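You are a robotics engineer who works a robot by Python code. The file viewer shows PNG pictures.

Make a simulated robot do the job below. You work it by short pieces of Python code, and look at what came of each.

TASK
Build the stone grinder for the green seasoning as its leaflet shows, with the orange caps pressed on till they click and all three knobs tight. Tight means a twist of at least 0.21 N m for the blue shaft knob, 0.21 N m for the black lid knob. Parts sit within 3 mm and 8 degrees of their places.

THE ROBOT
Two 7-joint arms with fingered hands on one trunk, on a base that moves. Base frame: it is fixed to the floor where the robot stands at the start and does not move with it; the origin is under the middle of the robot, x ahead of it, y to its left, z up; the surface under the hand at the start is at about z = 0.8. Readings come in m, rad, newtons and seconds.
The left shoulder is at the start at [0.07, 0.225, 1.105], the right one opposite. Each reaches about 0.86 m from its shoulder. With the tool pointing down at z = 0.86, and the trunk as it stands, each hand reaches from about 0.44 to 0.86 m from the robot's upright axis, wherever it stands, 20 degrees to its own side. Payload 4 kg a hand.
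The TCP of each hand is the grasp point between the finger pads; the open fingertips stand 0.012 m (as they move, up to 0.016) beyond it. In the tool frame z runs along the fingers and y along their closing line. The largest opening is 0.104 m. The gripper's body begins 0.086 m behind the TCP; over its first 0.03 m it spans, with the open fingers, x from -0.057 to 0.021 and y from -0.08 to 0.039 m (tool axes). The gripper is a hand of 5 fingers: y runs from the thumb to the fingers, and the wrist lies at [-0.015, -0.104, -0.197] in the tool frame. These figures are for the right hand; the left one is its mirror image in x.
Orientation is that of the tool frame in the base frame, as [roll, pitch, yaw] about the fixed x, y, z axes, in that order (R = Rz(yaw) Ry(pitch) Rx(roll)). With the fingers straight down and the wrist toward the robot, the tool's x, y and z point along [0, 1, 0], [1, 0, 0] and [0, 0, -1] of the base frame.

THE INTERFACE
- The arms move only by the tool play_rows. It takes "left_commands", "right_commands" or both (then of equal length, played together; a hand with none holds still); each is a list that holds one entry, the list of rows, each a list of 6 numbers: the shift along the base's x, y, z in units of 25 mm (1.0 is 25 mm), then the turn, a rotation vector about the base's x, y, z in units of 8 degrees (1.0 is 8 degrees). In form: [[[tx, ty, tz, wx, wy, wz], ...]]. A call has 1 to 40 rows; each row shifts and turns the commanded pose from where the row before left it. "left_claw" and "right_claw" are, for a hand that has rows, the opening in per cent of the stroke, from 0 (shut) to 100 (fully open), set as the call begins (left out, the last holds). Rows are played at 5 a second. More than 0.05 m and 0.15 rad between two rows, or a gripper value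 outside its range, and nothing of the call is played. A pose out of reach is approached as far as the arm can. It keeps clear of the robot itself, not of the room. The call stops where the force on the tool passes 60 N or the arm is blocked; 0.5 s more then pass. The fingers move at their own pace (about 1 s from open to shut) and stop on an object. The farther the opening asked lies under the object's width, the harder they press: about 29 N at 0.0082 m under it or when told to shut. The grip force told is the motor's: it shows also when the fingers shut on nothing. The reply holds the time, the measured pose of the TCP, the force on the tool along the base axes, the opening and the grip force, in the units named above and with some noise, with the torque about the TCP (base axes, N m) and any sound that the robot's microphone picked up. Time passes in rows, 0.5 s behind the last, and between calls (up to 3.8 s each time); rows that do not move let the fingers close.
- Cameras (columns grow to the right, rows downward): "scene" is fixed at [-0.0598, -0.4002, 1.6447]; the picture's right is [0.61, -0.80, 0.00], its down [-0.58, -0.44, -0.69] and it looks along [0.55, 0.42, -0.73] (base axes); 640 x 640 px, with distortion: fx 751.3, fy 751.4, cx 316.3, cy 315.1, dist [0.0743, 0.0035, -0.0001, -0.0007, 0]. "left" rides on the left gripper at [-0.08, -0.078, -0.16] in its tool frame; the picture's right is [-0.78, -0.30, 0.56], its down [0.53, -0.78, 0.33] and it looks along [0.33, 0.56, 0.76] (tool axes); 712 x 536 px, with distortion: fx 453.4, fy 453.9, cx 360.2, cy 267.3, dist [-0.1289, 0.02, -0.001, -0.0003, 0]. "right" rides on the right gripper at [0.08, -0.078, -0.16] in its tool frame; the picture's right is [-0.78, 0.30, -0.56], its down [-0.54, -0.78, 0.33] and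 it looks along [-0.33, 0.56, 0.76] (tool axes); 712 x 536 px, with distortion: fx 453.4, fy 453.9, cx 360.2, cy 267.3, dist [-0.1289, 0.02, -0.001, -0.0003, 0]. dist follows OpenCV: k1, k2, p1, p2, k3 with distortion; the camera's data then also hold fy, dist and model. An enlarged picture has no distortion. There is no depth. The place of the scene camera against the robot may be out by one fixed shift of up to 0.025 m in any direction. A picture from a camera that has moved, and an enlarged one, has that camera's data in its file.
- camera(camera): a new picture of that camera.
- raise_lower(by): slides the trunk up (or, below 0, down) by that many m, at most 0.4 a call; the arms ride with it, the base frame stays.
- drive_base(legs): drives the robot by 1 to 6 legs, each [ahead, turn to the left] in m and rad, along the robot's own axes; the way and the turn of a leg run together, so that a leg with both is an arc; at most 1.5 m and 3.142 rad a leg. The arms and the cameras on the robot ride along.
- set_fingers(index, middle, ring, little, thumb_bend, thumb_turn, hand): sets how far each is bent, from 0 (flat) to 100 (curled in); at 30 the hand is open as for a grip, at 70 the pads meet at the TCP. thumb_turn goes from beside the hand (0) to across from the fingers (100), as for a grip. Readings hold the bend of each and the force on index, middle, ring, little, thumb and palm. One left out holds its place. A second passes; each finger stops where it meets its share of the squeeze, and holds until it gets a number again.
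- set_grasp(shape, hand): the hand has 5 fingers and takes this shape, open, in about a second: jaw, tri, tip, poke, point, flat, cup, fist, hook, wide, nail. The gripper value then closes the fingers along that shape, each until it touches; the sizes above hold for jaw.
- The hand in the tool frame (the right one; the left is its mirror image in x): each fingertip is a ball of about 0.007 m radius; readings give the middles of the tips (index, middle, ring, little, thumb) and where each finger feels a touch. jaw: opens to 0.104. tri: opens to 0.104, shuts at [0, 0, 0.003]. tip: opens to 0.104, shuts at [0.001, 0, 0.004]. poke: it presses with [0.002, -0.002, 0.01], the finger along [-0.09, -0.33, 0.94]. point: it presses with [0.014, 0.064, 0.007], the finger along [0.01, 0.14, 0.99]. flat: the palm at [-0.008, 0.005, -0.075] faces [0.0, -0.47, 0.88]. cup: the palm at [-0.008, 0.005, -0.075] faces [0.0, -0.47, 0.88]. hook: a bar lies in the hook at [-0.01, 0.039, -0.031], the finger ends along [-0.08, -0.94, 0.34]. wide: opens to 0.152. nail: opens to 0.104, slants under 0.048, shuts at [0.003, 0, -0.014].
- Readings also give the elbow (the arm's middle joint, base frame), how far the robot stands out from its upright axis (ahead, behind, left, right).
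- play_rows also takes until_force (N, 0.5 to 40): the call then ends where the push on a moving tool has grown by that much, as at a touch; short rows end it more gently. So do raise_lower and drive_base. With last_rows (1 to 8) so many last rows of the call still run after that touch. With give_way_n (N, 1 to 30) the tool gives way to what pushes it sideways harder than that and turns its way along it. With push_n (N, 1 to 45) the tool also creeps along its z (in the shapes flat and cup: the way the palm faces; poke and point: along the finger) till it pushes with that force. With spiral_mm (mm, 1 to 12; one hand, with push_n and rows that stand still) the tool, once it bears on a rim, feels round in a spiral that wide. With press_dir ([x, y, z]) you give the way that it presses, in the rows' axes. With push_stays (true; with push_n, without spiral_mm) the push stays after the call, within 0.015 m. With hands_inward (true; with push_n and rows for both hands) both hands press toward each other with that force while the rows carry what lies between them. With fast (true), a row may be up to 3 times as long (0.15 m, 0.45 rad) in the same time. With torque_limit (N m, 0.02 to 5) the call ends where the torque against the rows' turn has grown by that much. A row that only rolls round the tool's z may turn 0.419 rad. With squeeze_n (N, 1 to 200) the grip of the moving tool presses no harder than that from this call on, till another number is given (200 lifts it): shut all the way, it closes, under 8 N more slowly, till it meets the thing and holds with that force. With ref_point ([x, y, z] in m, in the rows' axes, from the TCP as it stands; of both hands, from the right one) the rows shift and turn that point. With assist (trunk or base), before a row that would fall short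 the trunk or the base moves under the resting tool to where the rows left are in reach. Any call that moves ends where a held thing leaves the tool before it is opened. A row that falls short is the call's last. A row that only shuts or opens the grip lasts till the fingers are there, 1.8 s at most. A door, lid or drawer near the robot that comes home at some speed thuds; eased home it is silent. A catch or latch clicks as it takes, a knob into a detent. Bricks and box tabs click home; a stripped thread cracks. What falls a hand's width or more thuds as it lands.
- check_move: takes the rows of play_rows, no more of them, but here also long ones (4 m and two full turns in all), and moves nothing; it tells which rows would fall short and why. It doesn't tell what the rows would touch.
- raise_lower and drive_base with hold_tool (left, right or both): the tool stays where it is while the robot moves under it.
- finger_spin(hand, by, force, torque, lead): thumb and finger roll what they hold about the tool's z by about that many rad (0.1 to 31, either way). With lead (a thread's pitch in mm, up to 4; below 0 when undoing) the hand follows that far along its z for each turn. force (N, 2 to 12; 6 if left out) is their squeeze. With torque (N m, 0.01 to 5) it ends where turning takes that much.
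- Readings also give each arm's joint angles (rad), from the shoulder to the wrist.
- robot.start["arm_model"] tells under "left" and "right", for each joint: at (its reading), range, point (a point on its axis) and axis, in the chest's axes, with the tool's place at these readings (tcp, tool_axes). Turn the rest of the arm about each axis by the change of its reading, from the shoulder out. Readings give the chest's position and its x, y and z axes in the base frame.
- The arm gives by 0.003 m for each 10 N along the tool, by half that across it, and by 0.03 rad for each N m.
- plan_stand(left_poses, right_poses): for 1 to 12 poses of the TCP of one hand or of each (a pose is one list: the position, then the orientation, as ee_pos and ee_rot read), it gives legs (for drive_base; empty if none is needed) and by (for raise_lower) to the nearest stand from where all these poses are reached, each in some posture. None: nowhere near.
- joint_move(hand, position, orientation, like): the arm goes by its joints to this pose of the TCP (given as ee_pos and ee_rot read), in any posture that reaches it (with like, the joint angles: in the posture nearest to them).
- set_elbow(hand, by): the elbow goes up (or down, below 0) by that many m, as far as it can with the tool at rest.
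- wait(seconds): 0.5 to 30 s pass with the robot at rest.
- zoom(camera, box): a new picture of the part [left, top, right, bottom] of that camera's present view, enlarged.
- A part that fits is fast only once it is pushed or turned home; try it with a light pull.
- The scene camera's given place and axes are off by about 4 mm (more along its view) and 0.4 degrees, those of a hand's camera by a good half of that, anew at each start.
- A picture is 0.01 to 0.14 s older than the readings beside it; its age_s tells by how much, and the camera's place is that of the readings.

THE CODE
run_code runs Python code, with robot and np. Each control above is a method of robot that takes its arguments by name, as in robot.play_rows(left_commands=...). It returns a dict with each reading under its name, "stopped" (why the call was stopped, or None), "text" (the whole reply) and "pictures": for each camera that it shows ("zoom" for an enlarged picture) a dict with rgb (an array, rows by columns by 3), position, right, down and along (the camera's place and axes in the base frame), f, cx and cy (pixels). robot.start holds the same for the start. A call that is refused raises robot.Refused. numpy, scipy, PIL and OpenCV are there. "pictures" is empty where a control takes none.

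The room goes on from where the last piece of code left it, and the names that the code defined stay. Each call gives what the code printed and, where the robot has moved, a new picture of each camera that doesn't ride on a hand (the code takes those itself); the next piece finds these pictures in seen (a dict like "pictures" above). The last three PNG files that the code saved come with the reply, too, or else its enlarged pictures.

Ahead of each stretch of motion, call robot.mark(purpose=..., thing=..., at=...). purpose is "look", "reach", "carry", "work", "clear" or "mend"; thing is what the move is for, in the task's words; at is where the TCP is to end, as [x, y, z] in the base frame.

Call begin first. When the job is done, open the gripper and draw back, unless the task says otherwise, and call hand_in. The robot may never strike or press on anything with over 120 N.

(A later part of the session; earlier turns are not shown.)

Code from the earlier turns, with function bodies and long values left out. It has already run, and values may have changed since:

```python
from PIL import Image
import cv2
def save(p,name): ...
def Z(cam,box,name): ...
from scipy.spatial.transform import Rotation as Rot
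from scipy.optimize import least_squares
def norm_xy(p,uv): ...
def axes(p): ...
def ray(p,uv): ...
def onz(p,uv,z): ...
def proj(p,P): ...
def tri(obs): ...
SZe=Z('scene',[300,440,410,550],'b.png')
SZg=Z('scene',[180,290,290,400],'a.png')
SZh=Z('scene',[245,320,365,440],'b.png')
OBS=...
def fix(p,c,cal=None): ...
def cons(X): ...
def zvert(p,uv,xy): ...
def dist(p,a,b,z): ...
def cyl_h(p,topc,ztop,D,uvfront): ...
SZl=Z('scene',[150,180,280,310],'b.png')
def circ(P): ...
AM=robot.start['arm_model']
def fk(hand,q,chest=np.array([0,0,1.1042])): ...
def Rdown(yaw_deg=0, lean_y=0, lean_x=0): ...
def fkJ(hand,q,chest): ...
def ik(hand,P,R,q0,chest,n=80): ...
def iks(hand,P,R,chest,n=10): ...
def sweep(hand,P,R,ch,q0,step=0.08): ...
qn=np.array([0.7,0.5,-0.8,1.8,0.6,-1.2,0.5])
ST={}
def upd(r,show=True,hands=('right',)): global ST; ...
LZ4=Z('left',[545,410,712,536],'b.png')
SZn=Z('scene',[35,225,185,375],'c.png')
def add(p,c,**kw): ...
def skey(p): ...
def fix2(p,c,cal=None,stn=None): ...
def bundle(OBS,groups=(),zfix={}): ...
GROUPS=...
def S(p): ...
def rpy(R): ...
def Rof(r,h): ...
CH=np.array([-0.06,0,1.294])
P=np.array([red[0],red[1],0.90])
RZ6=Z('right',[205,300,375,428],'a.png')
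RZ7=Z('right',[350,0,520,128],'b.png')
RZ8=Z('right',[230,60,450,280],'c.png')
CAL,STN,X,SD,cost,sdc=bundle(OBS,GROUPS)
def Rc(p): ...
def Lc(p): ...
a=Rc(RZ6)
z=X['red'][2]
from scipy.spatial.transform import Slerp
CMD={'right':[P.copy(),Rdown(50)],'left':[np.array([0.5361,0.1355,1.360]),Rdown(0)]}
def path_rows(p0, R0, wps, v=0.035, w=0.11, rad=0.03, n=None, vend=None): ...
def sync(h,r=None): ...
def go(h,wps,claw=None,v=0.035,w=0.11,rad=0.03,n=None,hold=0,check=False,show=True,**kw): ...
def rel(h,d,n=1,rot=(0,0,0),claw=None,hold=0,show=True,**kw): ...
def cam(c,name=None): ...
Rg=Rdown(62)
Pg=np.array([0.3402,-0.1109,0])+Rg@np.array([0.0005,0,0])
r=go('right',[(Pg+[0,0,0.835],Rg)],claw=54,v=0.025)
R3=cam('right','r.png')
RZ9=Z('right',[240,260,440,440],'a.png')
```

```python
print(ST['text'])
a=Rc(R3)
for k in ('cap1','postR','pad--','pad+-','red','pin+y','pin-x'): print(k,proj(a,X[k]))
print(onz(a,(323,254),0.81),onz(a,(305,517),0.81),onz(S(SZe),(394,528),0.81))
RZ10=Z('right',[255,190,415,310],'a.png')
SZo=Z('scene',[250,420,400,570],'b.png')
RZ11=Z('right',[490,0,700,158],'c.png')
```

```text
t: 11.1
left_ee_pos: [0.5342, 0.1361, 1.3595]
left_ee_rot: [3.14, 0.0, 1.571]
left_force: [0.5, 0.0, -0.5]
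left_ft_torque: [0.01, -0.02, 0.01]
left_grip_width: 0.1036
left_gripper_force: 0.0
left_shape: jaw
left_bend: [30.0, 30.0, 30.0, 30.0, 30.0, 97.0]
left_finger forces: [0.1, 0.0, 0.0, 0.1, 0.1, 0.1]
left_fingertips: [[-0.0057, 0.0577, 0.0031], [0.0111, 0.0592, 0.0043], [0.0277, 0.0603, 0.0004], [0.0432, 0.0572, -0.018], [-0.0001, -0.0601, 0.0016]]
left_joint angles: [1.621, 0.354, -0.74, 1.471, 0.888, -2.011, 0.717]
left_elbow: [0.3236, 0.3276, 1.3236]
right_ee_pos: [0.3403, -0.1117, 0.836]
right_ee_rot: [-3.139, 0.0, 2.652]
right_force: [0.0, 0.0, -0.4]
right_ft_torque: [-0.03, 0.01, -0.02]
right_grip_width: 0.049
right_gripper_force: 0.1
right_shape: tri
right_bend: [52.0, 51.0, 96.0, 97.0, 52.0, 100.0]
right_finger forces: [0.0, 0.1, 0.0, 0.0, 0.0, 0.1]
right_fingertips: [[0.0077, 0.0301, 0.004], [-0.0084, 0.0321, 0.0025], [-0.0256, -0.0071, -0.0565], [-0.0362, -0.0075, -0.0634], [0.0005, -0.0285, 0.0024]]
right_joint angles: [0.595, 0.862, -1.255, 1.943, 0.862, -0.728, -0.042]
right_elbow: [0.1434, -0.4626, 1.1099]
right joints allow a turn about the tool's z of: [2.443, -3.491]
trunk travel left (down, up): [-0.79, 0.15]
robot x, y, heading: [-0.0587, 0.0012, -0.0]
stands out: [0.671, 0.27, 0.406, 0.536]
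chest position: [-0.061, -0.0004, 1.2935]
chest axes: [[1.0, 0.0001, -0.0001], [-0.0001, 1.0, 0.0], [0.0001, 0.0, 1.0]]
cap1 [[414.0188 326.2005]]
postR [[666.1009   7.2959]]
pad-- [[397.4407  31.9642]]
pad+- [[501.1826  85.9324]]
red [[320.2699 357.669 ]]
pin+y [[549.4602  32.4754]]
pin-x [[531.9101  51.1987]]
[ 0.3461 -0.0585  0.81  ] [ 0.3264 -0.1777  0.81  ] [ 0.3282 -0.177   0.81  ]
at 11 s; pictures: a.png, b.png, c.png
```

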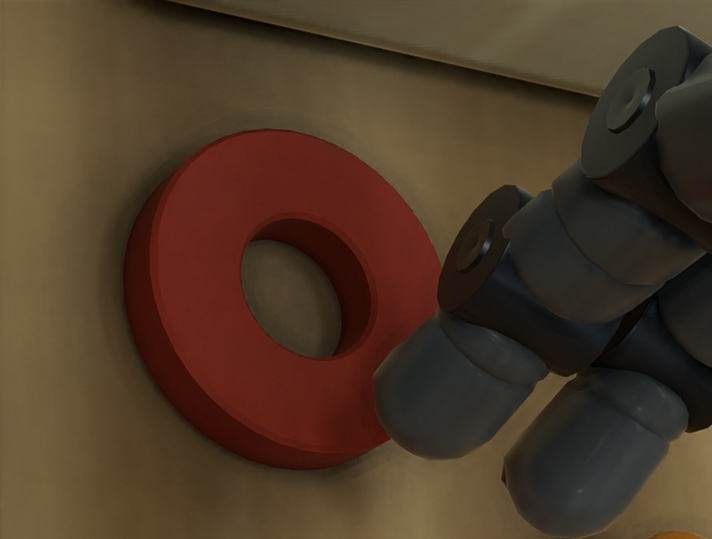

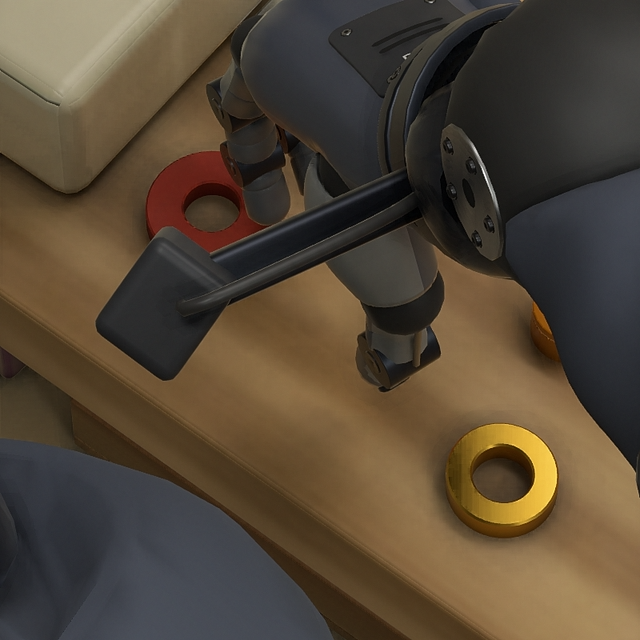

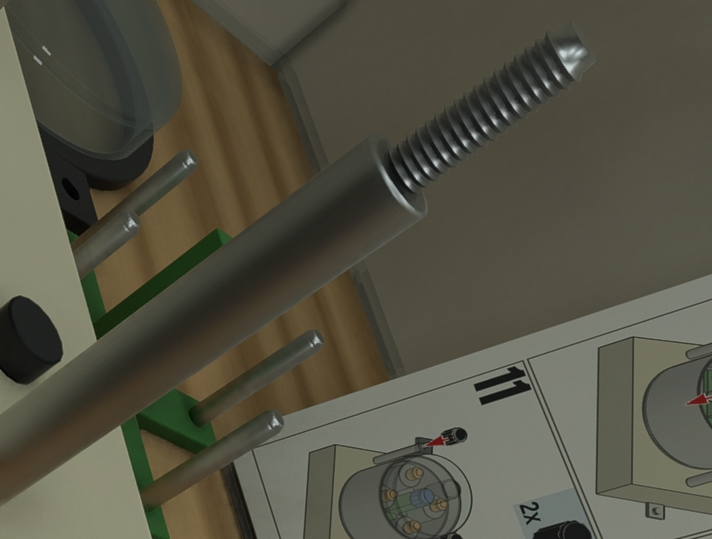

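```python
add(RZ11,'R',pinPy=(190,160),pinMx=(133,222),pinPx=(318,340),pinMy=(278,421),lidear=(71,190),postR=(583,46))
add(RZ10,'R',red2=(307,286));add(SZo,'S',red2=(214,207),brass=(503,473))
add(RZ9,'R',cap1=(566,194))
GROUPS.append(['red','red2'])
CAL,STN,X,SD,cost,sdc=bundle(OBS,GROUPS)
print(CAL,cost)
for k in ('red','red2','cap1','shaft','postR','postL','pad--','pin+x','st2'): print(k,X[k],SD[k])
a=Rc(RZ10);z=X['red2'][2]
print('in',circ([onz(a,u,z) for u in [(290,212),(350,236),(377,300),(325,360),(265,335),(239,268)]]))
print('base side',onz(a,(200,5),z-0.008),onz(a,(590,97),z-0.008))
Pn=X['red2'].copy()
for yaw in (-10,0,10): print(yaw,max(x[1] for x in sweep('right',[Pn[0],Pn[1],0.815],Rdown(yaw),CH,qn)))
print(go('right',[([0.343,-0.085,0.852],Rdown(30)),([Pn[0],Pn[1],0.835],Rdown(0))],check=True))
```

```text
resid h-+ L (np.float64(0.5198), np.float64(0.0548), np.float64(1.3279)) [-2.4 -3.4]
  resid g1 S (np.float64(-0.0598), np.float64(-0.4002), np.float64(1.6447)) [6. 0.]
  resid g3 S (np.float64(-0.0598), np.float64(-0.4002), np.float64(1.6447)) [3.2 0.2]
{'S': array([-0.0018, -0.0018,  0.0017,  0.0081, -0.0028,  0.0011]), 'L': array([-0.0008, -0.0002, -0.0004,  0.0012, -0.001 , -0.0024]), 'R': array([ 0.001 ,  0.002 ,  0.0026, -0.0009,  0.0044, -0.0022])} 51.51383750670976
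red [ 0.3399 -0.1105  0.8089] [0.0015 0.0015 0.0027]
red2 [ 0.3474 -0.0576  0.8089] [0.0016 0.0017 0.0028]
cap1 [ 0.3938 -0.0954  0.8162] [0.0017 0.0015 0.0027]
shaft [0.4139 0.098  0.9587] [0.0015 0.0018 0.0021]
postR [ 0.4138 -0.0041  0.9718] [0.0014 0.0016 0.002 ]
postL [0.4139 0.2002 0.9717] [0.0016 0.002  0.002 ]
pad-- [0.3698 0.054  0.8648] [0.0015 0.0018 0.0023]
pin+x [0.646  0.1384 0.8538] [0.002  0.0021 0.0024]
st2 [ 0.5308 -0.1468  0.8342] [0.0016 0.0016 0.0025]
in (array([ 0.3477, -0.0574]), np.float64(0.00924074961358269), np.float64(0.0001652587020328465))
base side [ 0.34   -0.0183  0.8009] [ 0.4009 -0.0187  0.8009]
-10 0.5956362575504877
0 0.5777706809853771
10 0.5619111378459176
every row is in reach
right fingertips at the last pose, as now bent (base frame): [[0.382, -0.05, 0.831], [0.382, -0.067, 0.832], [0.341, -0.082, 0.891], [0.34, -0.093, 0.897], [0.315, -0.057, 0.832]]
at 11 s; pictures: scene
```

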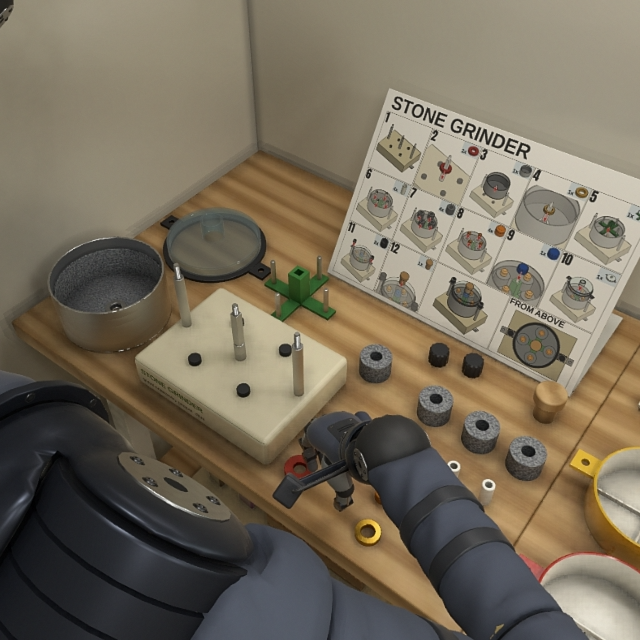

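```python
robot.mark(purpose='mend',thing='red washer',at=[0.347,-0.0575,0.813])
r=go('right',[([0.344,-0.085,0.846],Rdown(25)),([0.3468,-0.0575,0.832],Rdown(0))],v=0.02,w=0.13)
print(r['right_fingertips'])
R4=cam('right','r.png');RZ12=Z('right',[240,260,440,440],'a.png')
```

```text
t 13.9 stopped: None
 right pos [0.3479, -0.0566, 0.8312] rot [-3.139, -0.002, 1.567] F [0.5, 0.9, -0.6] T [-0.01, 0.01, 0.0] w 0.0547 gf 0.1 ff [0.0, 0.0, 0.0, 0.1, 0.0, 0.0] q [ 0.22  0.4  -1.    1.98 -0.15 -1.42  1.07] elbow [0.0889, -0.3409, 0.9941]
 {"right joints allow a turn about the tool's z of": [1.222, -4.538]}
[[0.0078, 0.0347, 0.004], [-0.0087, 0.0352, 0.0038], [-0.0244, -0.007, -0.0552], [-0.0366, -0.008, -0.0619], [0.0004, -0.0355, 0.0036]]
at 14 s; pictures: scene, r.png, a.png
```

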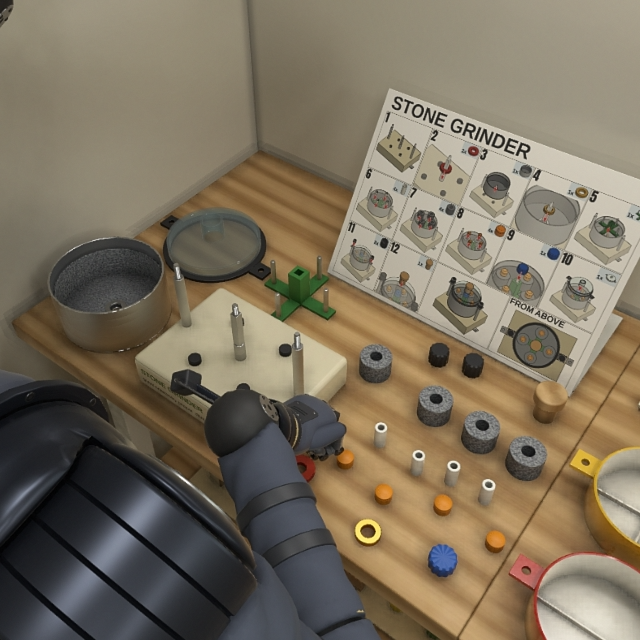

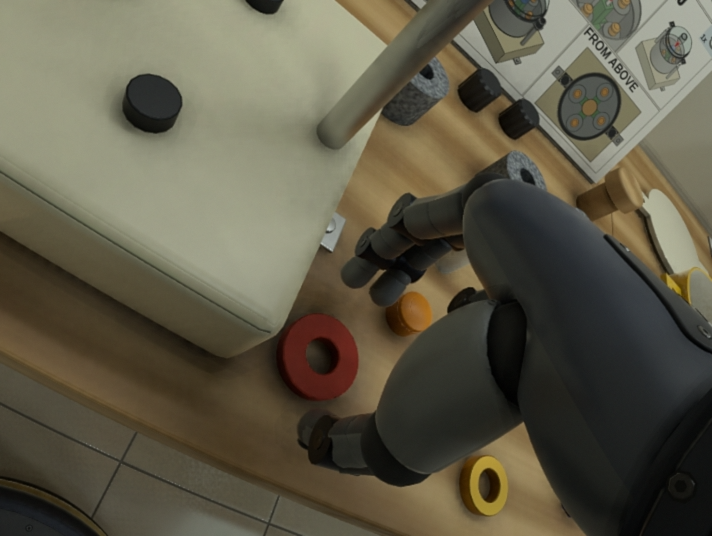

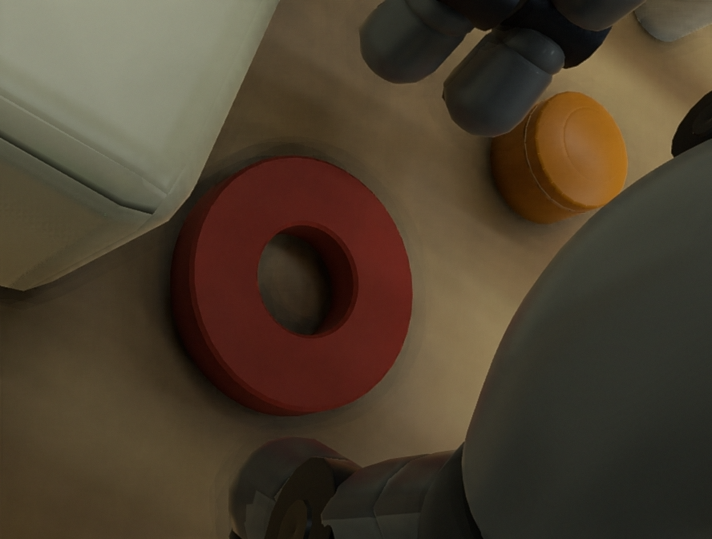

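```python
LOG={'right':[],'left':[]}
def cam(c,name=None):
    p=robot.camera(camera=c)['pictures'][c]
    if name: save(p,name)
    if c in LOG and not any(t==ST['t'] for t,_,_ in LOG[c]):
        R=Rof(ST,c); LOG[c].append((ST['t'],R.T@(p['position']-np.array(ST[c+'_ee_pos'])),R.T@axes(p)))
    return p
cam('right');cam('left');print(LOG)
print(onz(Rc(RZ12),(307,280),X['red2'][2]))
robot.mark(purpose='reach',thing='red washer',at=[0.347,-0.0575,0.813])
r=rel('right',[0.0005,0,-0.026],n=8,until_force=2.5)
print(r['right_fingertips'])
```

```text
{'right': [(13.9, array([ 0.0804, -0.0804, -0.159 ]), array([[-0.7744, -0.5359, -0.3364],
       [ 0.2954, -0.7764,  0.5567],
       [-0.5595,  0.3318,  0.7595]]))], 'left': [(13.9, array([-0.082 , -0.0759, -0.1595]), array([[-0.7761,  0.5345,  0.3347],
       [-0.2974, -0.7783,  0.553 ],
       [ 0.5561,  0.3296,  0.763 ]]))]}
[ 0.3461 -0.0575  0.8089]
t 16.0 stopped: stopped in row 8 (right hand): the force on the tool changed by as much as was asked; the commanded pose now lies on the row's line, as far along as the tool got
 right pos [0.3479, -0.0569, 0.8115] rot [3.138, -0.003, 1.571] F [-1.2, -0.8, 2.2] T [-0.03, -0.05, -0.04] w 0.0555 gf 0.0 ff [0.4, 1.6, 0.1, 0.0, 0.0, 0.0] q [ 0.21  0.4  -1.01  1.92 -0.18 -1.36  1.09] elbow [0.0827, -0.3344, 0.9933]
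 {'right_touch': [[0.0123, 0.0386, 0.0118], [-0.0116, 0.0346, 0.0118], None, None, None], "right joints allow a turn about the tool's z of": [1.222, -4.363], 'stopped in row 8 (right hand)': "the force on the tool changed by as much as was asked; the commanded pose now lies on the row's line, as far along as the tool got"}
[[0.0086, 0.0345, 0.0053], [-0.0085, 0.0341, 0.0042], [-0.0244, -0.007, -0.0552], [-0.0366, -0.008, -0.0619], [0.0004, -0.0355, 0.0036]]
at 16 s; pictures: scene
```

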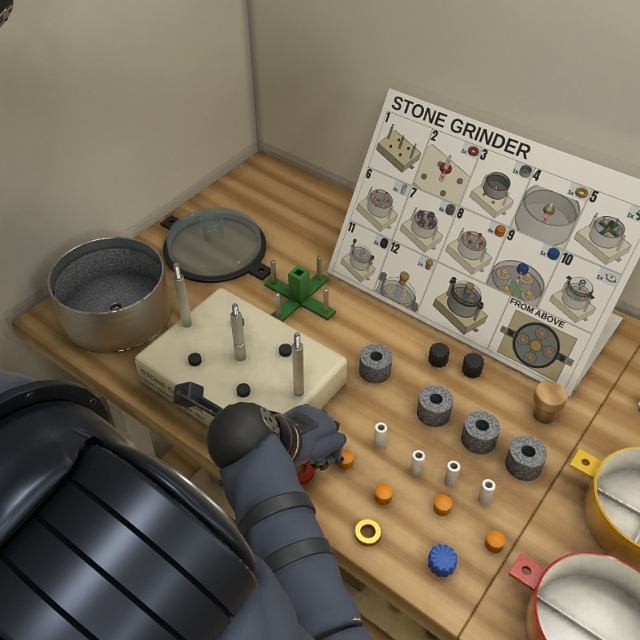

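```python
r=rel('right',[0,0,0.0003],n=1,claw=0,hold=4,squeeze_n=7)
print(r['right_fingertips'])
R5=cam('right');RZ13=Z('right',[260,260,440,440],'a.png')
```

```text
t 18.1 stopped: None
 right pos [0.3475, -0.0567, 0.8112] rot [-3.14, -0.001, 1.57] F [-0.2, 0.2, 1.6] T [0.01, 0.0, 0.03] w 0.0333 gf 6.7 ff [4.0, 3.8, 0.0, 0.0, 6.6, 0.0] q [ 0.21  0.4  -1.01  1.92 -0.17 -1.36  1.09] elbow [0.0827, -0.3344, 0.9933]
 {'right_mean force': [0.04, 0.04, 2.53], 'right_touch': [[0.0088, 0.0175, 0.0058], [-0.008, 0.0184, 0.0045], None, None, [-0.0007, -0.0211, 0.0048]], "right joints allow a turn about the tool's z of": [1.222, -4.363]}
[[0.0091, 0.022, 0.0039], [-0.0081, 0.0241, 0.0039], [-0.0248, -0.0065, -0.0613], [-0.0365, -0.0071, -0.0674], [-0.0002, -0.0257, 0.0022]]
at 18 s; pictures: scene, a.png
```

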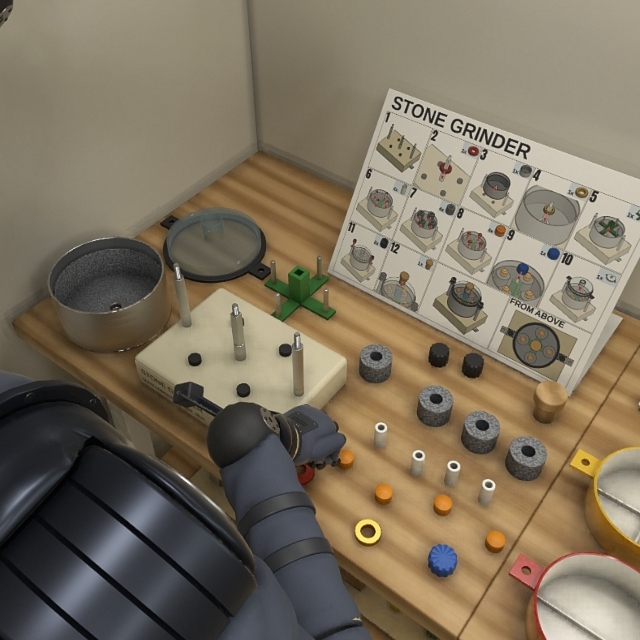

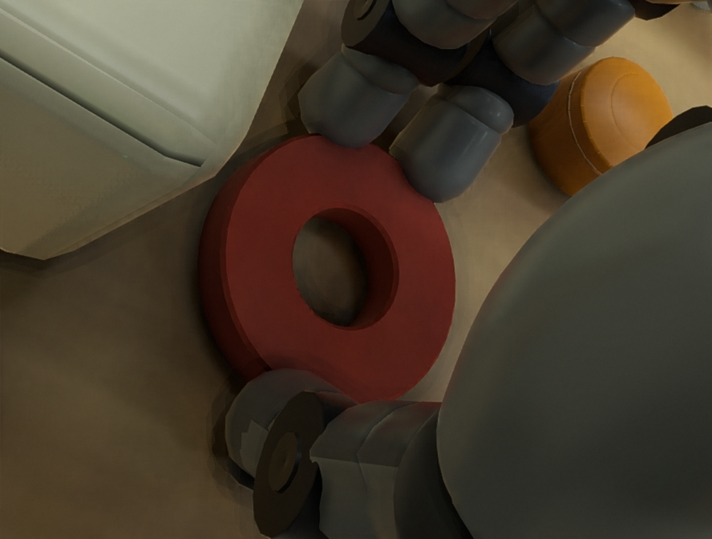

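```python
robot.mark(purpose='carry',thing='red washer',at=[0.414,0.098,0.895])
SH=np.array([0.4139,0.098])
p0=CMD['right'][0]
Rp=Rdown(40)
tgt=np.r_[SH,0.978]-Rp@np.array([0.0,-0.001,0])
r=go('right',[(p0+[0,0,0.04],None),([0.345,-0.05,0.99],Rdown(20)),([0.385,0.04,1.003],Rdown(35)),(tgt,Rp)],v=0.028,rad=0.04)
print(r['right_fingertips'])
R6=cam('right','r.png');RZ14=Z('right',[260,280,420,420],'a.png')
```

```text
t 21.6 stopped: None
 right pos [0.4167, 0.0976, 0.9776] rot [3.14, 0.004, 2.269] F [-0.6, 0.3, -0.8] T [-0.03, -0.01, 0.01] w 0.0327 gf 4.5 ff [2.4, 2.4, 0.0, 0.0, 4.2, 0.0] q [ 0.7   0.1  -0.99  1.79  0.41 -1.46  0.45] elbow [0.2314, -0.2403, 1.0526]
 {'right_touch': [[0.0071, 0.0163, 0.0034], [-0.0081, 0.0163, 0.0038], None, None, [-0.0002, -0.0204, 0.0044]], "right joints allow a turn about the tool's z of": [0.873, -2.443]}
[[0.0091, 0.022, 0.0039], [-0.0081, 0.0241, 0.0039], [-0.0245, -0.0052, -0.0639], [-0.036, -0.0062, -0.0693], [-0.0002, -0.0257, 0.0022]]
at 22 s; pictures: scene, r.png, a.png
```

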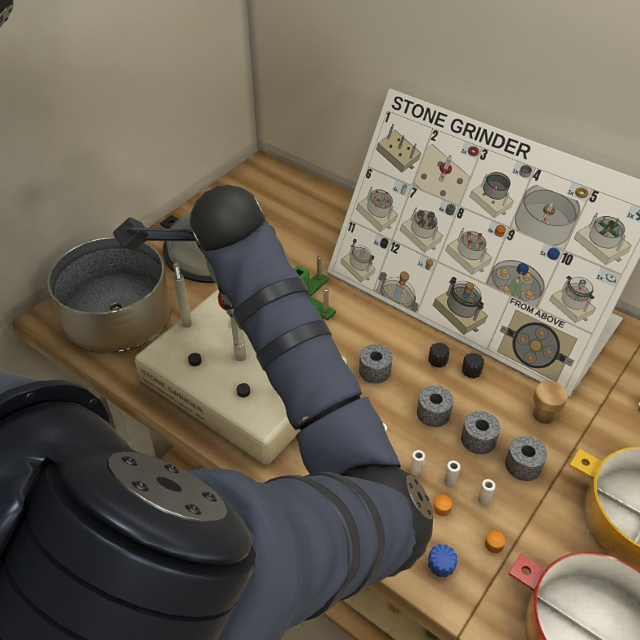

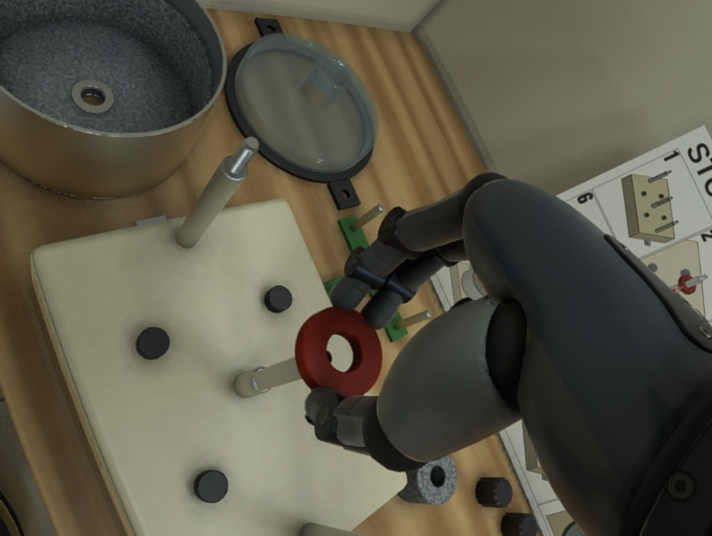

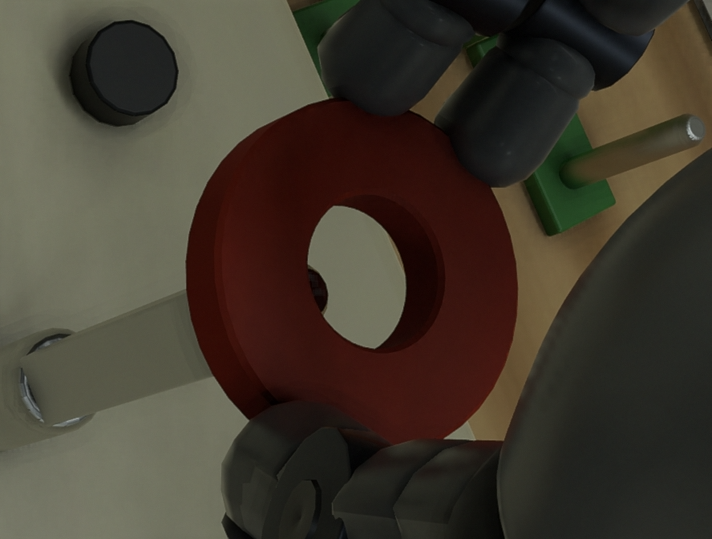

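```python
RZ15=Z('right',[110,270,330,520],'a.png')
RZ16=Z('right',[210,10,390,230],'b.png')
RZ17=Z('right',[0,0,240,200],'c.png')
```

```text
at 22 s; pictures: a.png, b.png, c.png
```

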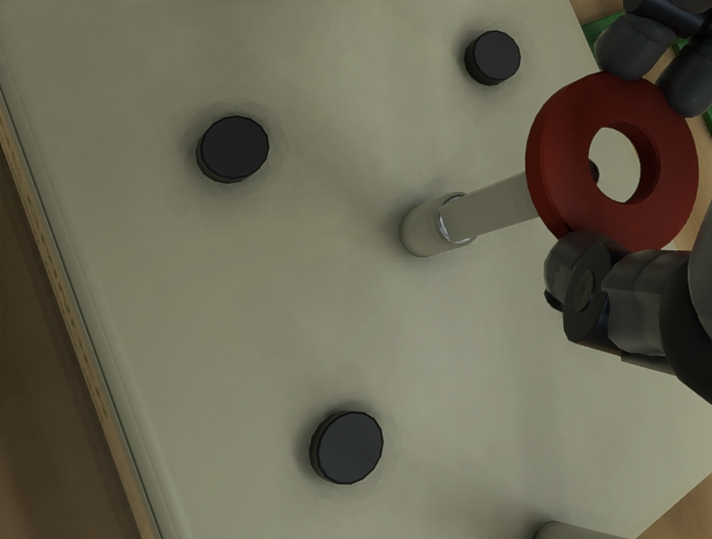

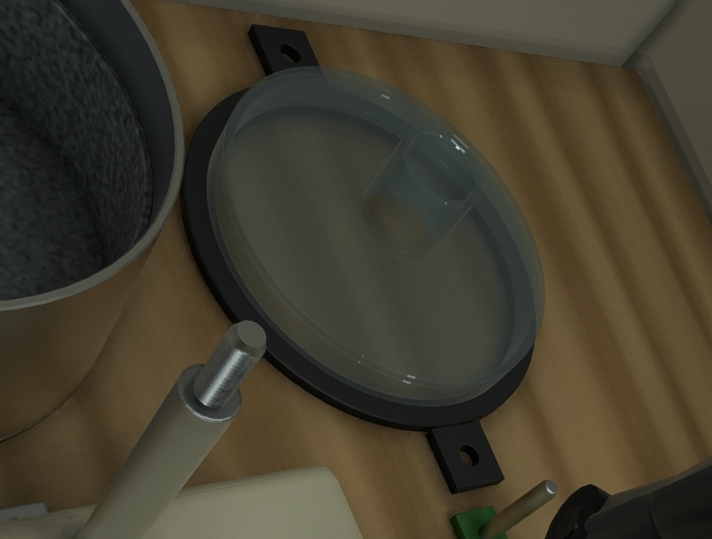

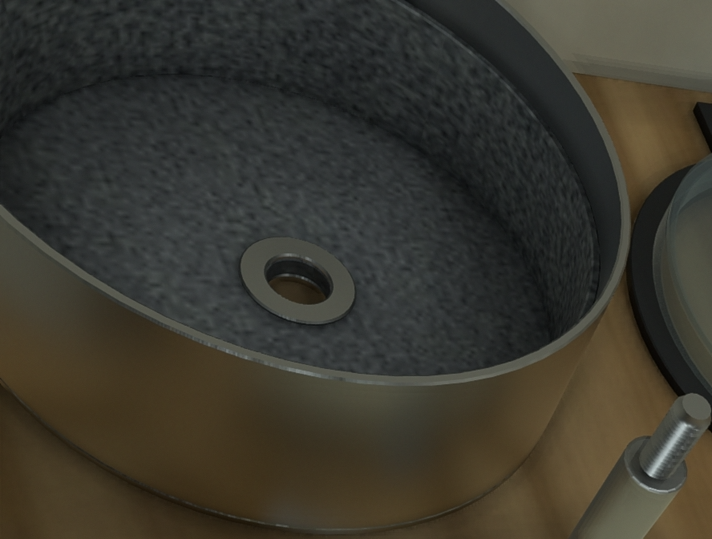

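```python
add(RZ14,'R',padPP=(132,66),pinMy=(695,128))
add(RZ15,'R',padMP=(235,146),padMM=(350,447))
add(SZg,'S',padMP=(85,393));add(LZ4,'L',padPP=(215,273))
add(RZ16,'R',postL=(252,334),lidear=(469,455),lidear2=(290,52),pinPy=(552,487),chute=(441,168));add(SZl,'S',lidear2=(106,205),chute=(303,196))
add(RZ17,'R',drumhub=(298,278));add(SZn,'S',drumhub=(342,347))
GROUPS.append(['lidear','lidear2'])
ZF={'red':(0.808,0.0005)}
CAL,STN,X,SD,cost,sdc=bundle(OBS,GROUPS,ZF)
print(CAL,cost,STN[skey(R6)])
for k in X: print(k,X[k],SD[k])
from scipy.ndimage import map_coordinates,gaussian_filter
def circ3(c,r,n=None,N=72):
    t=np.linspace(0,2*np.pi,N,endpoint=False); R=np.eye(3) if n is None else Rot.from_rotvec([n[0],n[1],0]).as_matrix()
    return np.array(c)+(np.c_[np.cos(t),np.sin(t),0*t]*r)@R.T
def overlay(p,curves,name,pts=()):
    im=np.ascontiguousarray(np.clip((np.asarray(p['rgb'])/255.)**0.75*255,0,255).astype(np.uint8))
    for C in curves:
        for u in proj(p,C):
            if np.all(np.abs(u)<5000): cv2.circle(im,(int(round(u[0]*4)),int(round(u[1]*4))),4,(0,255,0),-1,cv2.LINE_AA,2)
    for Pt in pts:
        u=proj(p,Pt)[0]; cv2.drawMarker(im,(int(round(u[0])),int(round(u[1]))),(0,255,255),cv2.MARKER_CROSS,12,1)
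    Image.fromarray(im).save(name)
def fitc(p,sets,c0,tilt=False,zsig=0.001,tsig=0.1):
    # sets: list of (radius, dz, pixel list); circles share an axis
    c0=np.array(c0,float)
    def res(x):
        R=Rot.from_rotvec([x[3],x[4],0]).as_matrix(); n=R[:,2]; r=[]
        for rad,dz,uv in sets:
            c=x[:3]+n*dz
            for u in uv:
                o,d=ray(p,u); Q=o+d*((c-o)@n)/(d@n); r.append((np.linalg.norm(Q-c)-rad)/0.00015)
        return np.r_[r,(x[2]-c0[2])/zsig,x[3:]/(tsig if tilt else 1e-5)]
    s=least_squares(res,np.r_[c0,0,0],x_scale=0.001); return s.x[:3],s.x[3:],np.round(s.fun*0.15,2)
a=Rc(RZ14)
sets=[(0.009,0,[(352,195),(410,212),(444,275),(425,330),(375,352),(325,322),(304,262),(318,213)]),(0.020,-0.0007,[(518,280),(505,220),(495,370),(440,430)])]
c,t,rs=fitc(a,sets,[0.415,0.098,0.974],tilt=True,zsig=0.003);print(c,np.degrees(t),rs)
overlay(a,[circ3(c,0.009,t),circ3(c,0.02,t),circ3(c-[0,0,0.008],0.02,t),circ3(X['shaft'],0.003),circ3(X['shaft']-[0,0,0.002],0.004),circ3(np.r_[X['shaft'][:2],0.882],0.008)],'a.png')
```

```text
resid h-+ L (np.float64(0.5198), np.float64(0.0548), np.float64(1.3279)) [-2.4 -3.5]
  resid g1 S (np.float64(-0.0598), np.float64(-0.4002), np.float64(1.6447)) [6. 0.]
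  resid g3 S (np.float64(-0.0598), np.float64(-0.4002), np.float64(1.6447)) [3.1 0.2]
{'S': array([-0.0016, -0.0012,  0.002 ,  0.0086, -0.0029,  0.0016]), 'L': array([-0.0007, -0.0002, -0.0001,  0.0015, -0.0013, -0.0021]), 'R': array([ 0.0008,  0.002 ,  0.0032, -0.0009,  0.004 , -0.0018])} 53.12561768151999 [-0.0003 -0.0001  0.0001 -0.0002 -0.001  -0.0001]
pin+x [0.6464 0.1386 0.8534] [0.0016 0.0017 0.0014]
pin-y [0.5945 0.0862 0.8535] [0.0015 0.0016 0.0014]
pin+y [0.5944 0.1906 0.8533] [0.0016 0.0018 0.0014]
pin-x [0.5425 0.1384 0.8534] [0.0015 0.0017 0.0014]
lidear [0.6042 0.2265 0.8069] [0.0017 0.0019 0.0016]
h++ [0.6058 0.1501 0.859 ] [0.0015 0.0017 0.0014]
h+- [0.6052 0.1264 0.8591] [0.0015 0.0017 0.0014]
h-- [0.5822 0.1265 0.8591] [0.0015 0.0017 0.0014]
h-+ [0.5821 0.1494 0.8591] [0.0015 0.0017 0.0014]
k1 [ 0.6168 -0.1024  0.8268] [0.0015 0.0015 0.0016]
k2 [ 0.6292 -0.1512  0.8269] [0.0016 0.0015 0.0016]
st2 [ 0.5312 -0.1467  0.8336] [0.0014 0.0014 0.0016]
st3 [ 0.5305 -0.2166  0.8336] [0.0014 0.0014 0.0016]
st4 [ 0.5304 -0.2815  0.8337] [0.0014 0.0014 0.0016]
year [ 0.5494 -0.3451  0.8463] [0.0016 0.0014 0.0019]
sl3 [ 0.4531 -0.2187  0.835 ] [0.0013 0.0013 0.0017]
sl4 [ 0.4559 -0.2655  0.835 ] [0.0013 0.0013 0.0017]
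rear [ 0.3792 -0.3504  0.8463] [0.0013 0.0013 0.0018]
g1 [ 0.7565 -0.112   0.965 ] [0.0018 0.0016 0.0016]
a4 [ 0.7717 -0.1526  0.984 ] [0.0018 0.0016 0.0017]
a9 [ 0.7279 -0.152   0.9078] [0.0017 0.0015 0.0017]
t8 [ 0.7226 -0.0993  0.901 ] [0.0017 0.0016 0.0017]
t3 [ 0.766  -0.0966  0.9761] [0.0018 0.0016 0.0016]
g2 [ 0.7594 -0.0315  0.9625] [0.0018 0.0016 0.0017]
g3 [ 0.7591 -0.1911  0.9615] [0.0048 0.0019 0.0041]
g4 [ 0.7134 -0.0322  0.8878] [0.0024 0.002  0.0026]
shaft [0.4143 0.0982 0.9582] [0.0013 0.0015 0.0013]
postL [0.4143 0.2003 0.9713] [0.0014 0.0016 0.0012]
pad+- [0.4578 0.0544 0.8641] [0.0014 0.0015 0.0013]
pad-- [0.3701 0.0543 0.8642] [0.0013 0.0015 0.0013]
sl2 [ 0.4397 -0.176   0.835 ] [0.0013 0.0014 0.0017]
st1 [ 0.5444 -0.0403  0.8337] [0.0014 0.0015 0.0016]
blue [ 0.3506 -0.2659  0.8189] [0.0013 0.0014 0.002 ]
red [ 0.3403 -0.1102  0.808 ] [0.0013 0.0013 0.0005]
cap1 [ 0.3941 -0.0952  0.8155] [0.0014 0.0013 0.0014]
postR [ 0.414  -0.004   0.9713] [0.0013 0.0014 0.0012]
tab [ 0.4139 -0.034   0.8066] [0.0021 0.0017 0.0028]
red2 [ 0.3478 -0.0572  0.808 ] [0.0013 0.0014 0.0006]
pad++ [0.4579 0.1423 0.8641] [0.0014 0.0016 0.0014]
pad-+ [0.3702 0.1421 0.8641] [0.0014 0.0016 0.0013]
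lidear2 [0.6047 0.4314 0.8069] [0.0021 0.0025 0.0016]
chute [0.6065 0.3304 0.8594] [0.0031 0.0031 0.0031]
drumhub [0.3976 0.3409 0.8189] [0.0019 0.0028 0.003 ]
[0.4172 0.0977 0.9689] [ 0.5222 -5.3448] [-0.03 -0.36  0.37  0.32  0.27 -0.18 -0.06  0.42  0.17 -0.03 -0.36 -0.27 -0.25  0.01 -0.14]
at 22 s; pictures: a.png
```

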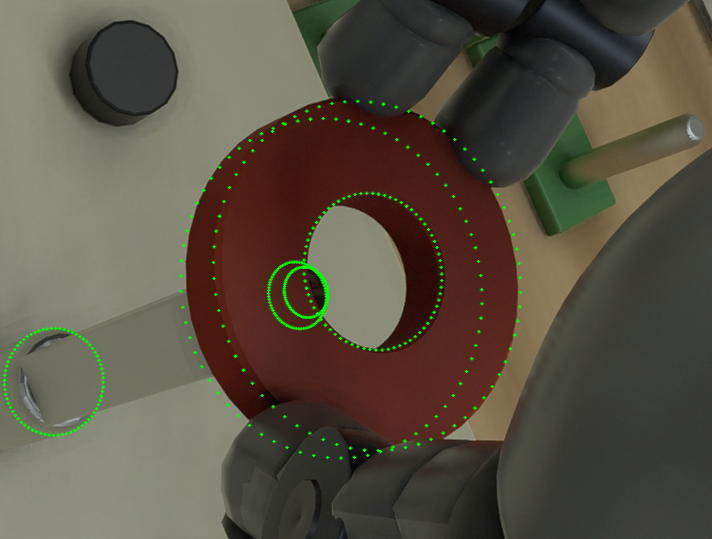

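```python
def tocam(p,uv): return norm_xy(p,uv)[0]
print(tocam(RZ13,(345,268)),tocam(RZ14,(374,273)))
print(onz(Rc(RZ13),(345,268),0.808),RZ13['position'],RZ14['position'])
for z in (0.9725,0.9745,0.9765):
    c,t,rs=fitc(a,[(0.0092,0,sets[0][2])],[0.415,0.098,z],zsig=0.00001);print(c,rs)
print(LOG['right'],CMD['right'][0])
c,t,rs=fitc(a,[(0.0092,0,sets[0][2])],[0.415,0.098,0.9745],zsig=0.00001)
overlay(a,[circ3(c,0.0092,t),circ3(c-[0,0,0.0008],0.02,t),circ3(c-[0,0,0.0075],0.02,t),circ3(c-[0,0,0.0075],0.0087,t)],'a.png')
```

```text
[-0.0314  0.1864] [-0.0352  0.1883]
[ 0.346  -0.0588  0.808 ] [0.2686 0.0233 0.9722] [0.3025 0.1106 1.1372]
[0.4148 0.0978 0.9725] [-0.28 -0.32  0.33 -0.16 -0.15 -0.14  0.03  0.24 -0.   -0.    0.  ]
[0.4135 0.0979 0.9745] [-0.38 -0.44  0.19 -0.29 -0.27 -0.24 -0.06  0.14 -0.   -0.    0.  ]
[0.4121 0.098  0.9765] [-0.49 -0.55  0.06 -0.41 -0.38 -0.34 -0.16  0.03 -0.01 -0.    0.  ]
[(13.9, array([ 0.0804, -0.0804, -0.159 ]), array([[-0.7744, -0.5359, -0.3364],
       [ 0.2954, -0.7764,  0.5567],
       [-0.5595,  0.3318,  0.7595]])), (18.1, array([ 0.0801, -0.0792, -0.1608]), array([[-0.7771, -0.5333, -0.3343],
       [ 0.2946, -0.7775,  0.5556],
       [-0.5562,  0.3333,  0.7613]])), (21.6, array([ 0.0827, -0.0789, -0.1601]), array([[-0.7766, -0.5347, -0.3331],
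       [ 0.2964, -0.7767,  0.5557],
       [-0.5559,  0.3328,  0.7617]]))] [0.4147 0.0986 0.978 ]
at 22 s; pictures: a.png
```

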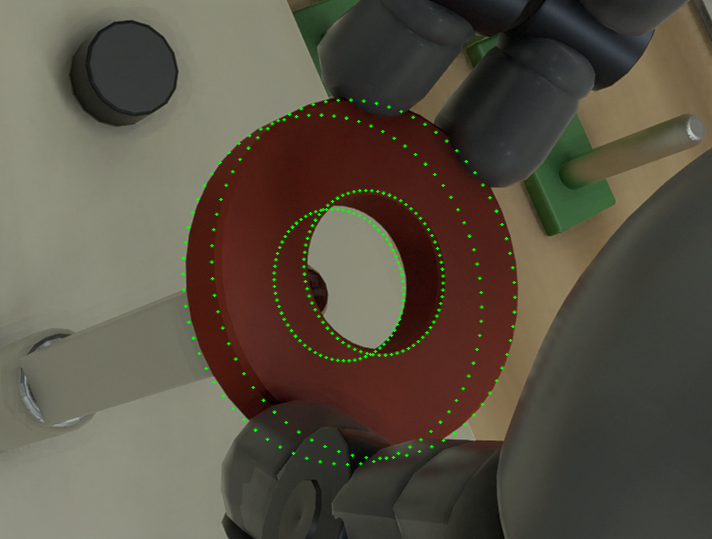

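```python
r=rel('right',[0,0.0003,-0.088],n=18,until_force=3)
R7=cam('right','r.png');RZ18=Z('right',[260,280,420,420],'a.png')
```

```text
t 25.6 stopped: None
 right pos [0.4157, 0.098, 0.8894] rot [3.14, 0.004, 2.269] F [-0.1, 0.0, 0.0] T [-0.01, 0.0, -0.01] w 0.0329 gf 4.0 ff [2.2, 1.9, 0.1, 0.1, 3.5, 0.0] q [ 0.59  0.13 -1.06  1.65  0.32 -1.23  0.44] elbow [0.203, -0.2479, 1.0271]
 {'right_touch': [[0.0071, 0.0167, 0.0039], [-0.0064, 0.0179, 0.0038], None, None, [-0.0015, -0.0206, 0.0063]], "right joints allow a turn about the tool's z of": [0.873, -2.094]}
at 26 s; pictures: scene, r.png, a.png
```

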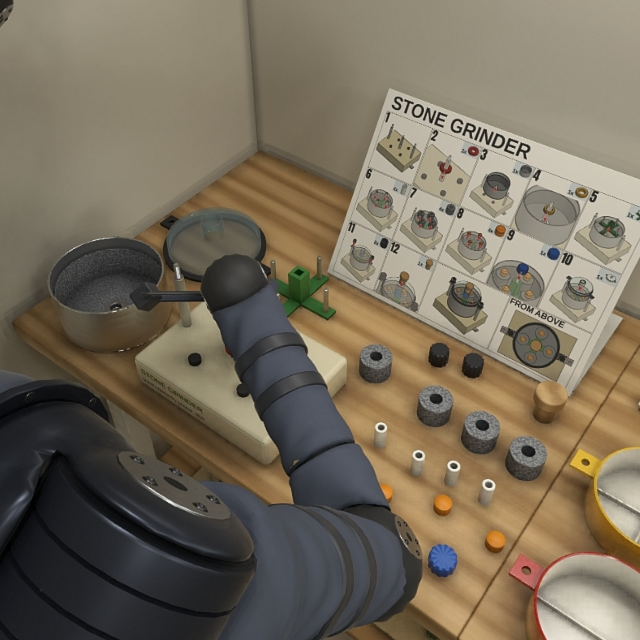

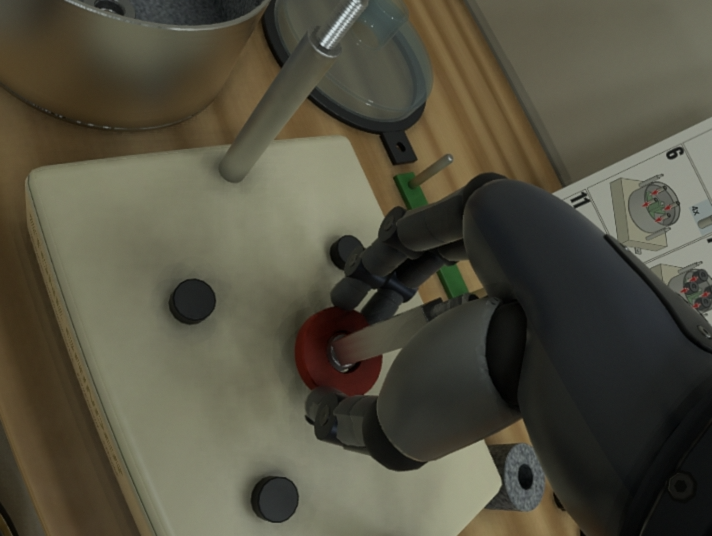

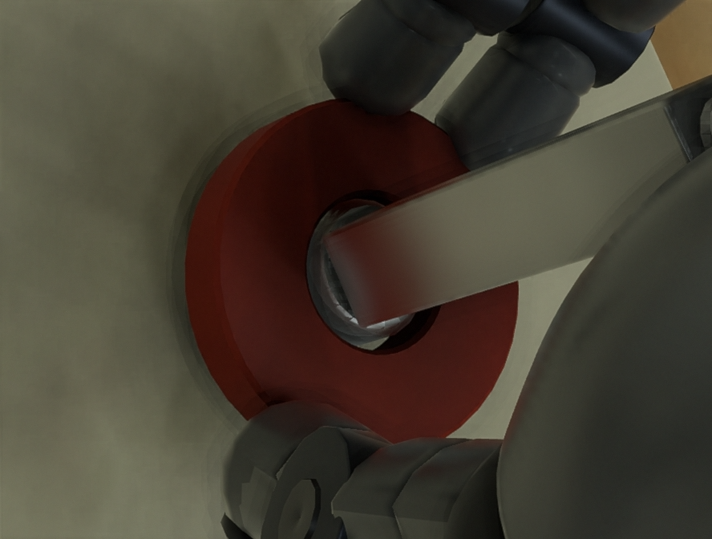

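```python
robot.mark(purpose='clear',thing='red washer',at=[0.33,-0.177,1.0])
r=rel('right',[0,0,0],n=2,claw=52,show=False)
p0=CMD['right'][0]
r=go('right',[(p0+[0,0,0.115],None),([0.33,-0.177,1.01],Rdown(75))],v=0.035,rad=0.025)
R8=cam('right','r.png');SZp=Z('scene',[180,290,290,400],'a.png')
```

```text
t 30.5 stopped: None
 right pos [0.3292, -0.1793, 1.0091] rot [3.14, -0.001, 2.876] F [-0.3, 0.0, -0.6] T [-0.01, 0.0, -0.02] w 0.0545 gf 0.0 ff [0.1, 0.0, 0.1, 0.1, 0.0, 0.1] q [ 0.44  1.02 -0.56  2.21  1.42 -1.24 -0.46] elbow [0.1069, -0.501, 1.1353]
 {"right joints allow a turn about the tool's z of": [1.047, -3.142]}
at 31 s; pictures: scene, r.png, a.png
```

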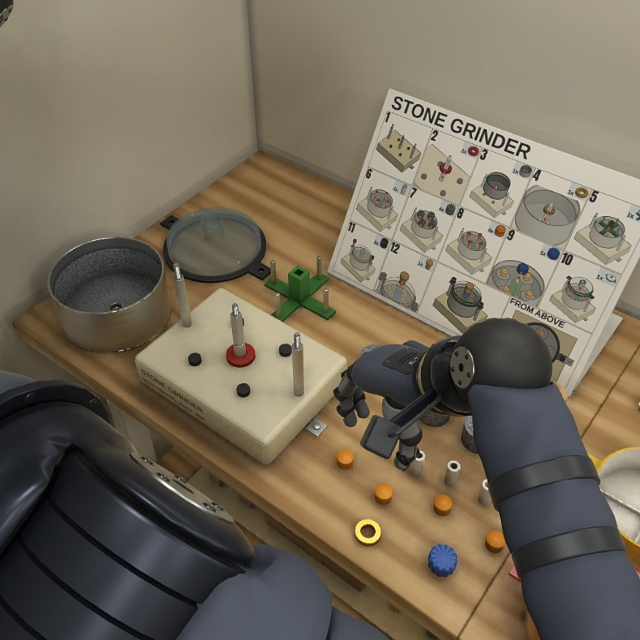

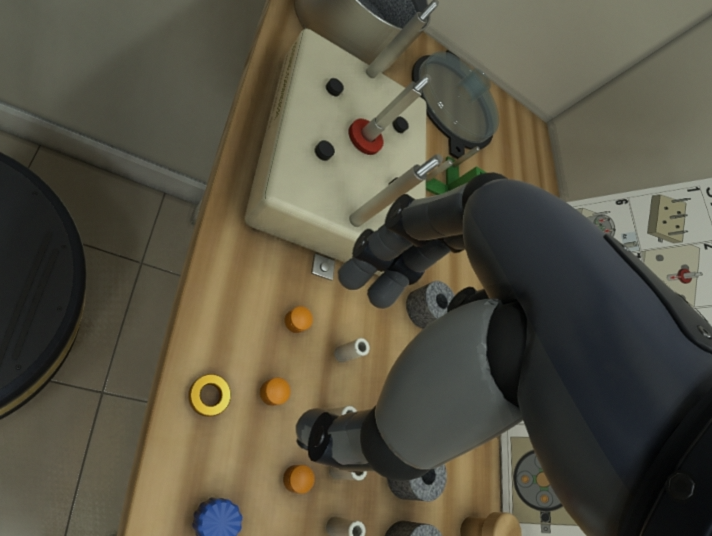

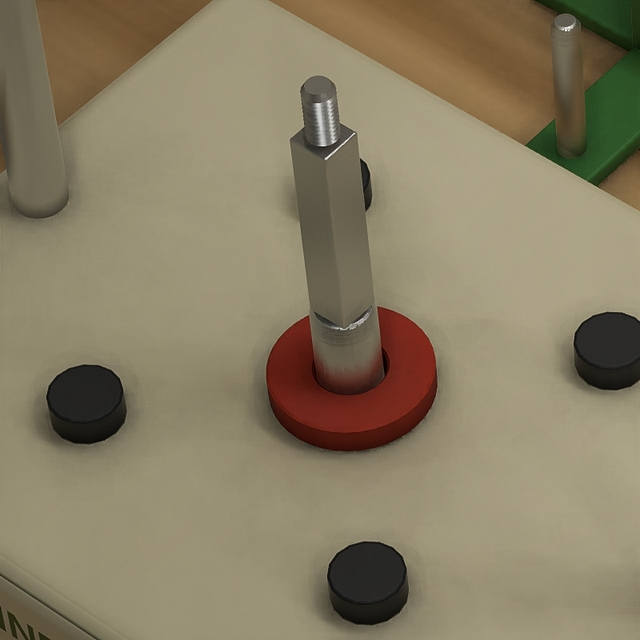

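```python
zt=0.800
a=S(SZn)
rimS=[(56,250),(90,160),(200,83),(350,51),(480,85),(545,180),(515,265),(420,340),(280,377),(150,365),(75,310)]
rimR=[(500,0),(575,80),(618,160),(630,230),(606,305),(540,360),(430,386),(300,374),(150,315),(50,250)]
for z in (0.884,0.888,0.892,0.896): print(z,circ([onz(a,u,z) for u in rimS]),circ([onz(Rc(RZ17),u,z) for u in rimR]))
print('bottom',circ([onz(a,u,zt) for u in [(135,478),(200,525),(300,544),(420,525),(520,466),(565,405)]]),circ([onz(Rc(RZ17),u,zt) for u in [(0,385),(100,465),(200,510),(340,533),(450,510),(520,465)]]))
print('inner rim',circ([onz(a,u,0.892) for u in [(63,250),(97,163),(203,89),(350,57),(476,90),(538,180),(510,262),(417,334),(280,371),(152,359),(81,306)]]))
for z in (0.868,0.872):print('lining top',z,circ([onz(a,u,z) for u in [(82,275),(120,197),(220,128),(350,101),(460,122),(525,172)]]))
print('wall',[onz(Rc(RZ16),u,zt) for u in [(200,5),(400,33),(625,66)]])
def simik(h,q,p0,R0,wps,v=0.035,w=0.11,rad=0.03,W=None,trace=False):
    rows,_,_=path_rows(p0,R0,wps,v,w,rad); q=np.array(q,float); p=np.array(p0,float);R=R0; rg=np.array(AM[h]['range']); tr=[]
    W=np.ones(7) if W is None else W
    for rw in rows:
        for k in range(3):
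            p=p+np.array(rw[:3])*0.025/3; R=Rot.from_rotvec(np.array(rw[3:])*np.radians(8)/3).as_matrix()@R
            for _ in range(2):
                pp,r_,pts,J=fkJ(h,q,CH); e=np.r_[p-pp,0.3*cv2.Rodrigues(R@r_.T)[0].ravel()]
                q=np.clip(q+W*(J.T@np.linalg.solve((J*W)@J.T+1e-6*np.eye(6),e)),rg[:,0],rg[:,1])
        tr.append((q.copy(),pts[3],np.linalg.norm(e)))
    return tr if trace else (q,pts[3])
print(simik('right',[0.59,0.13,-1.06,1.65,0.32,-1.23,0.44],[0.4147,0.0989,0.89],Rdown(40),[([0.4147,0.0989,1.005],None),([0.33,-0.177,1.01],Rdown(75))]),'real [0.44 1.02 -0.56 2.21 1.42 -1.24 -0.46]')
print(simik('right',[0.6,0.86,-1.25,1.94,0.86,-0.73,-0.04],[0.34,-0.111,0.835],Rdown(62),[([0.344,-0.085,0.846],Rdown(25)),([0.3468,-0.0575,0.832],Rdown(0))]),'real [0.22 0.4 -1. 1.98 -0.15 -1.42 1.07]')
print(simik('right',[0.21,0.4,-1.01,1.92,-0.17,-1.36,1.09],[0.3475,-0.057,0.811],Rdown(0),[([0.3475,-0.057,0.85],None),([0.345,-0.05,0.99],Rdown(20)),([0.385,0.04,1.003],Rdown(35)),([0.4147,0.0986,0.978],Rdown(40))]),'real [0.7 0.1 -0.99 1.79 0.41 -1.46 0.45]')
```

```text
0.884 (array([0.3995, 0.3448]), np.float64(0.08292661545706746), np.float64(0.0010129860170873806)) (array([0.4006, 0.3434]), np.float64(0.08205024822008994), np.float64(0.0007521944980136142))
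0.888 (array([0.3971, 0.3409]), np.float64(0.08249022726872447), np.float64(0.0010076553385042347)) (array([0.3991, 0.3397]), np.float64(0.08073878169204894), np.float64(0.0007401716470424313))
0.892 (array([0.3946, 0.337 ]), np.float64(0.08205383908038441), np.float64(0.0010023246599246416)) (array([0.3975, 0.3359]), np.float64(0.07942731516401241), np.float64(0.0007281487960661553))
0.896 (array([0.3922, 0.3331]), np.float64(0.08161745089204266), np.float64(0.0009969939813431333)) (array([0.396 , 0.3322]), np.float64(0.07811584863597291), np.float64(0.000716125945092877))
bottom (array([0.4008, 0.3468]), np.float64(0.08381196686914485), np.float64(0.0004482332597472716)) (array([0.3995, 0.3463]), np.float64(0.08425045298602803), np.float64(0.0004639083396189847))
inner rim (array([0.3944, 0.3367]), np.float64(0.07926434166764851), np.float64(0.0013306070708980627))
lining top 0.868 (array([0.3967, 0.3407]), np.float64(0.07880712834796913), np.float64(0.0003646375096179738))
lining top 0.872 (array([0.3943, 0.3369]), np.float64(0.07840096773232554), np.float64(0.00036275822028782045))
wall [array([0.573 , 0.4579, 0.8   ]), array([0.6862, 0.4589, 0.8   ]), array([0.8649, 0.4592, 0.8   ])]
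(array([ 0.4372,  0.9909, -0.536 ,  2.2065,  1.41  , -1.2685, -0.4626]), array([ 0.1057, -0.4954,  1.1299])) real [0.44 1.02 -0.56 2.21 1.42 -1.24 -0.46]
(array([ 0.2225,  0.4074, -1.0008,  1.9837, -0.1528, -1.4246,  1.0684]), array([ 0.0888, -0.3403,  0.9945])) real [0.22 0.4 -1. 1.98 -0.15 -1.42 1.07]
(array([ 0.7101,  0.103 , -1.0016,  1.7923,  0.4165, -1.457 ,  0.4627]), array([ 0.2332, -0.2421,  1.051 ])) real [0.7 0.1 -0.99 1.79 0.41 -1.46 0.45]
at 31 s; pictures: none, as the robot has not moved
```

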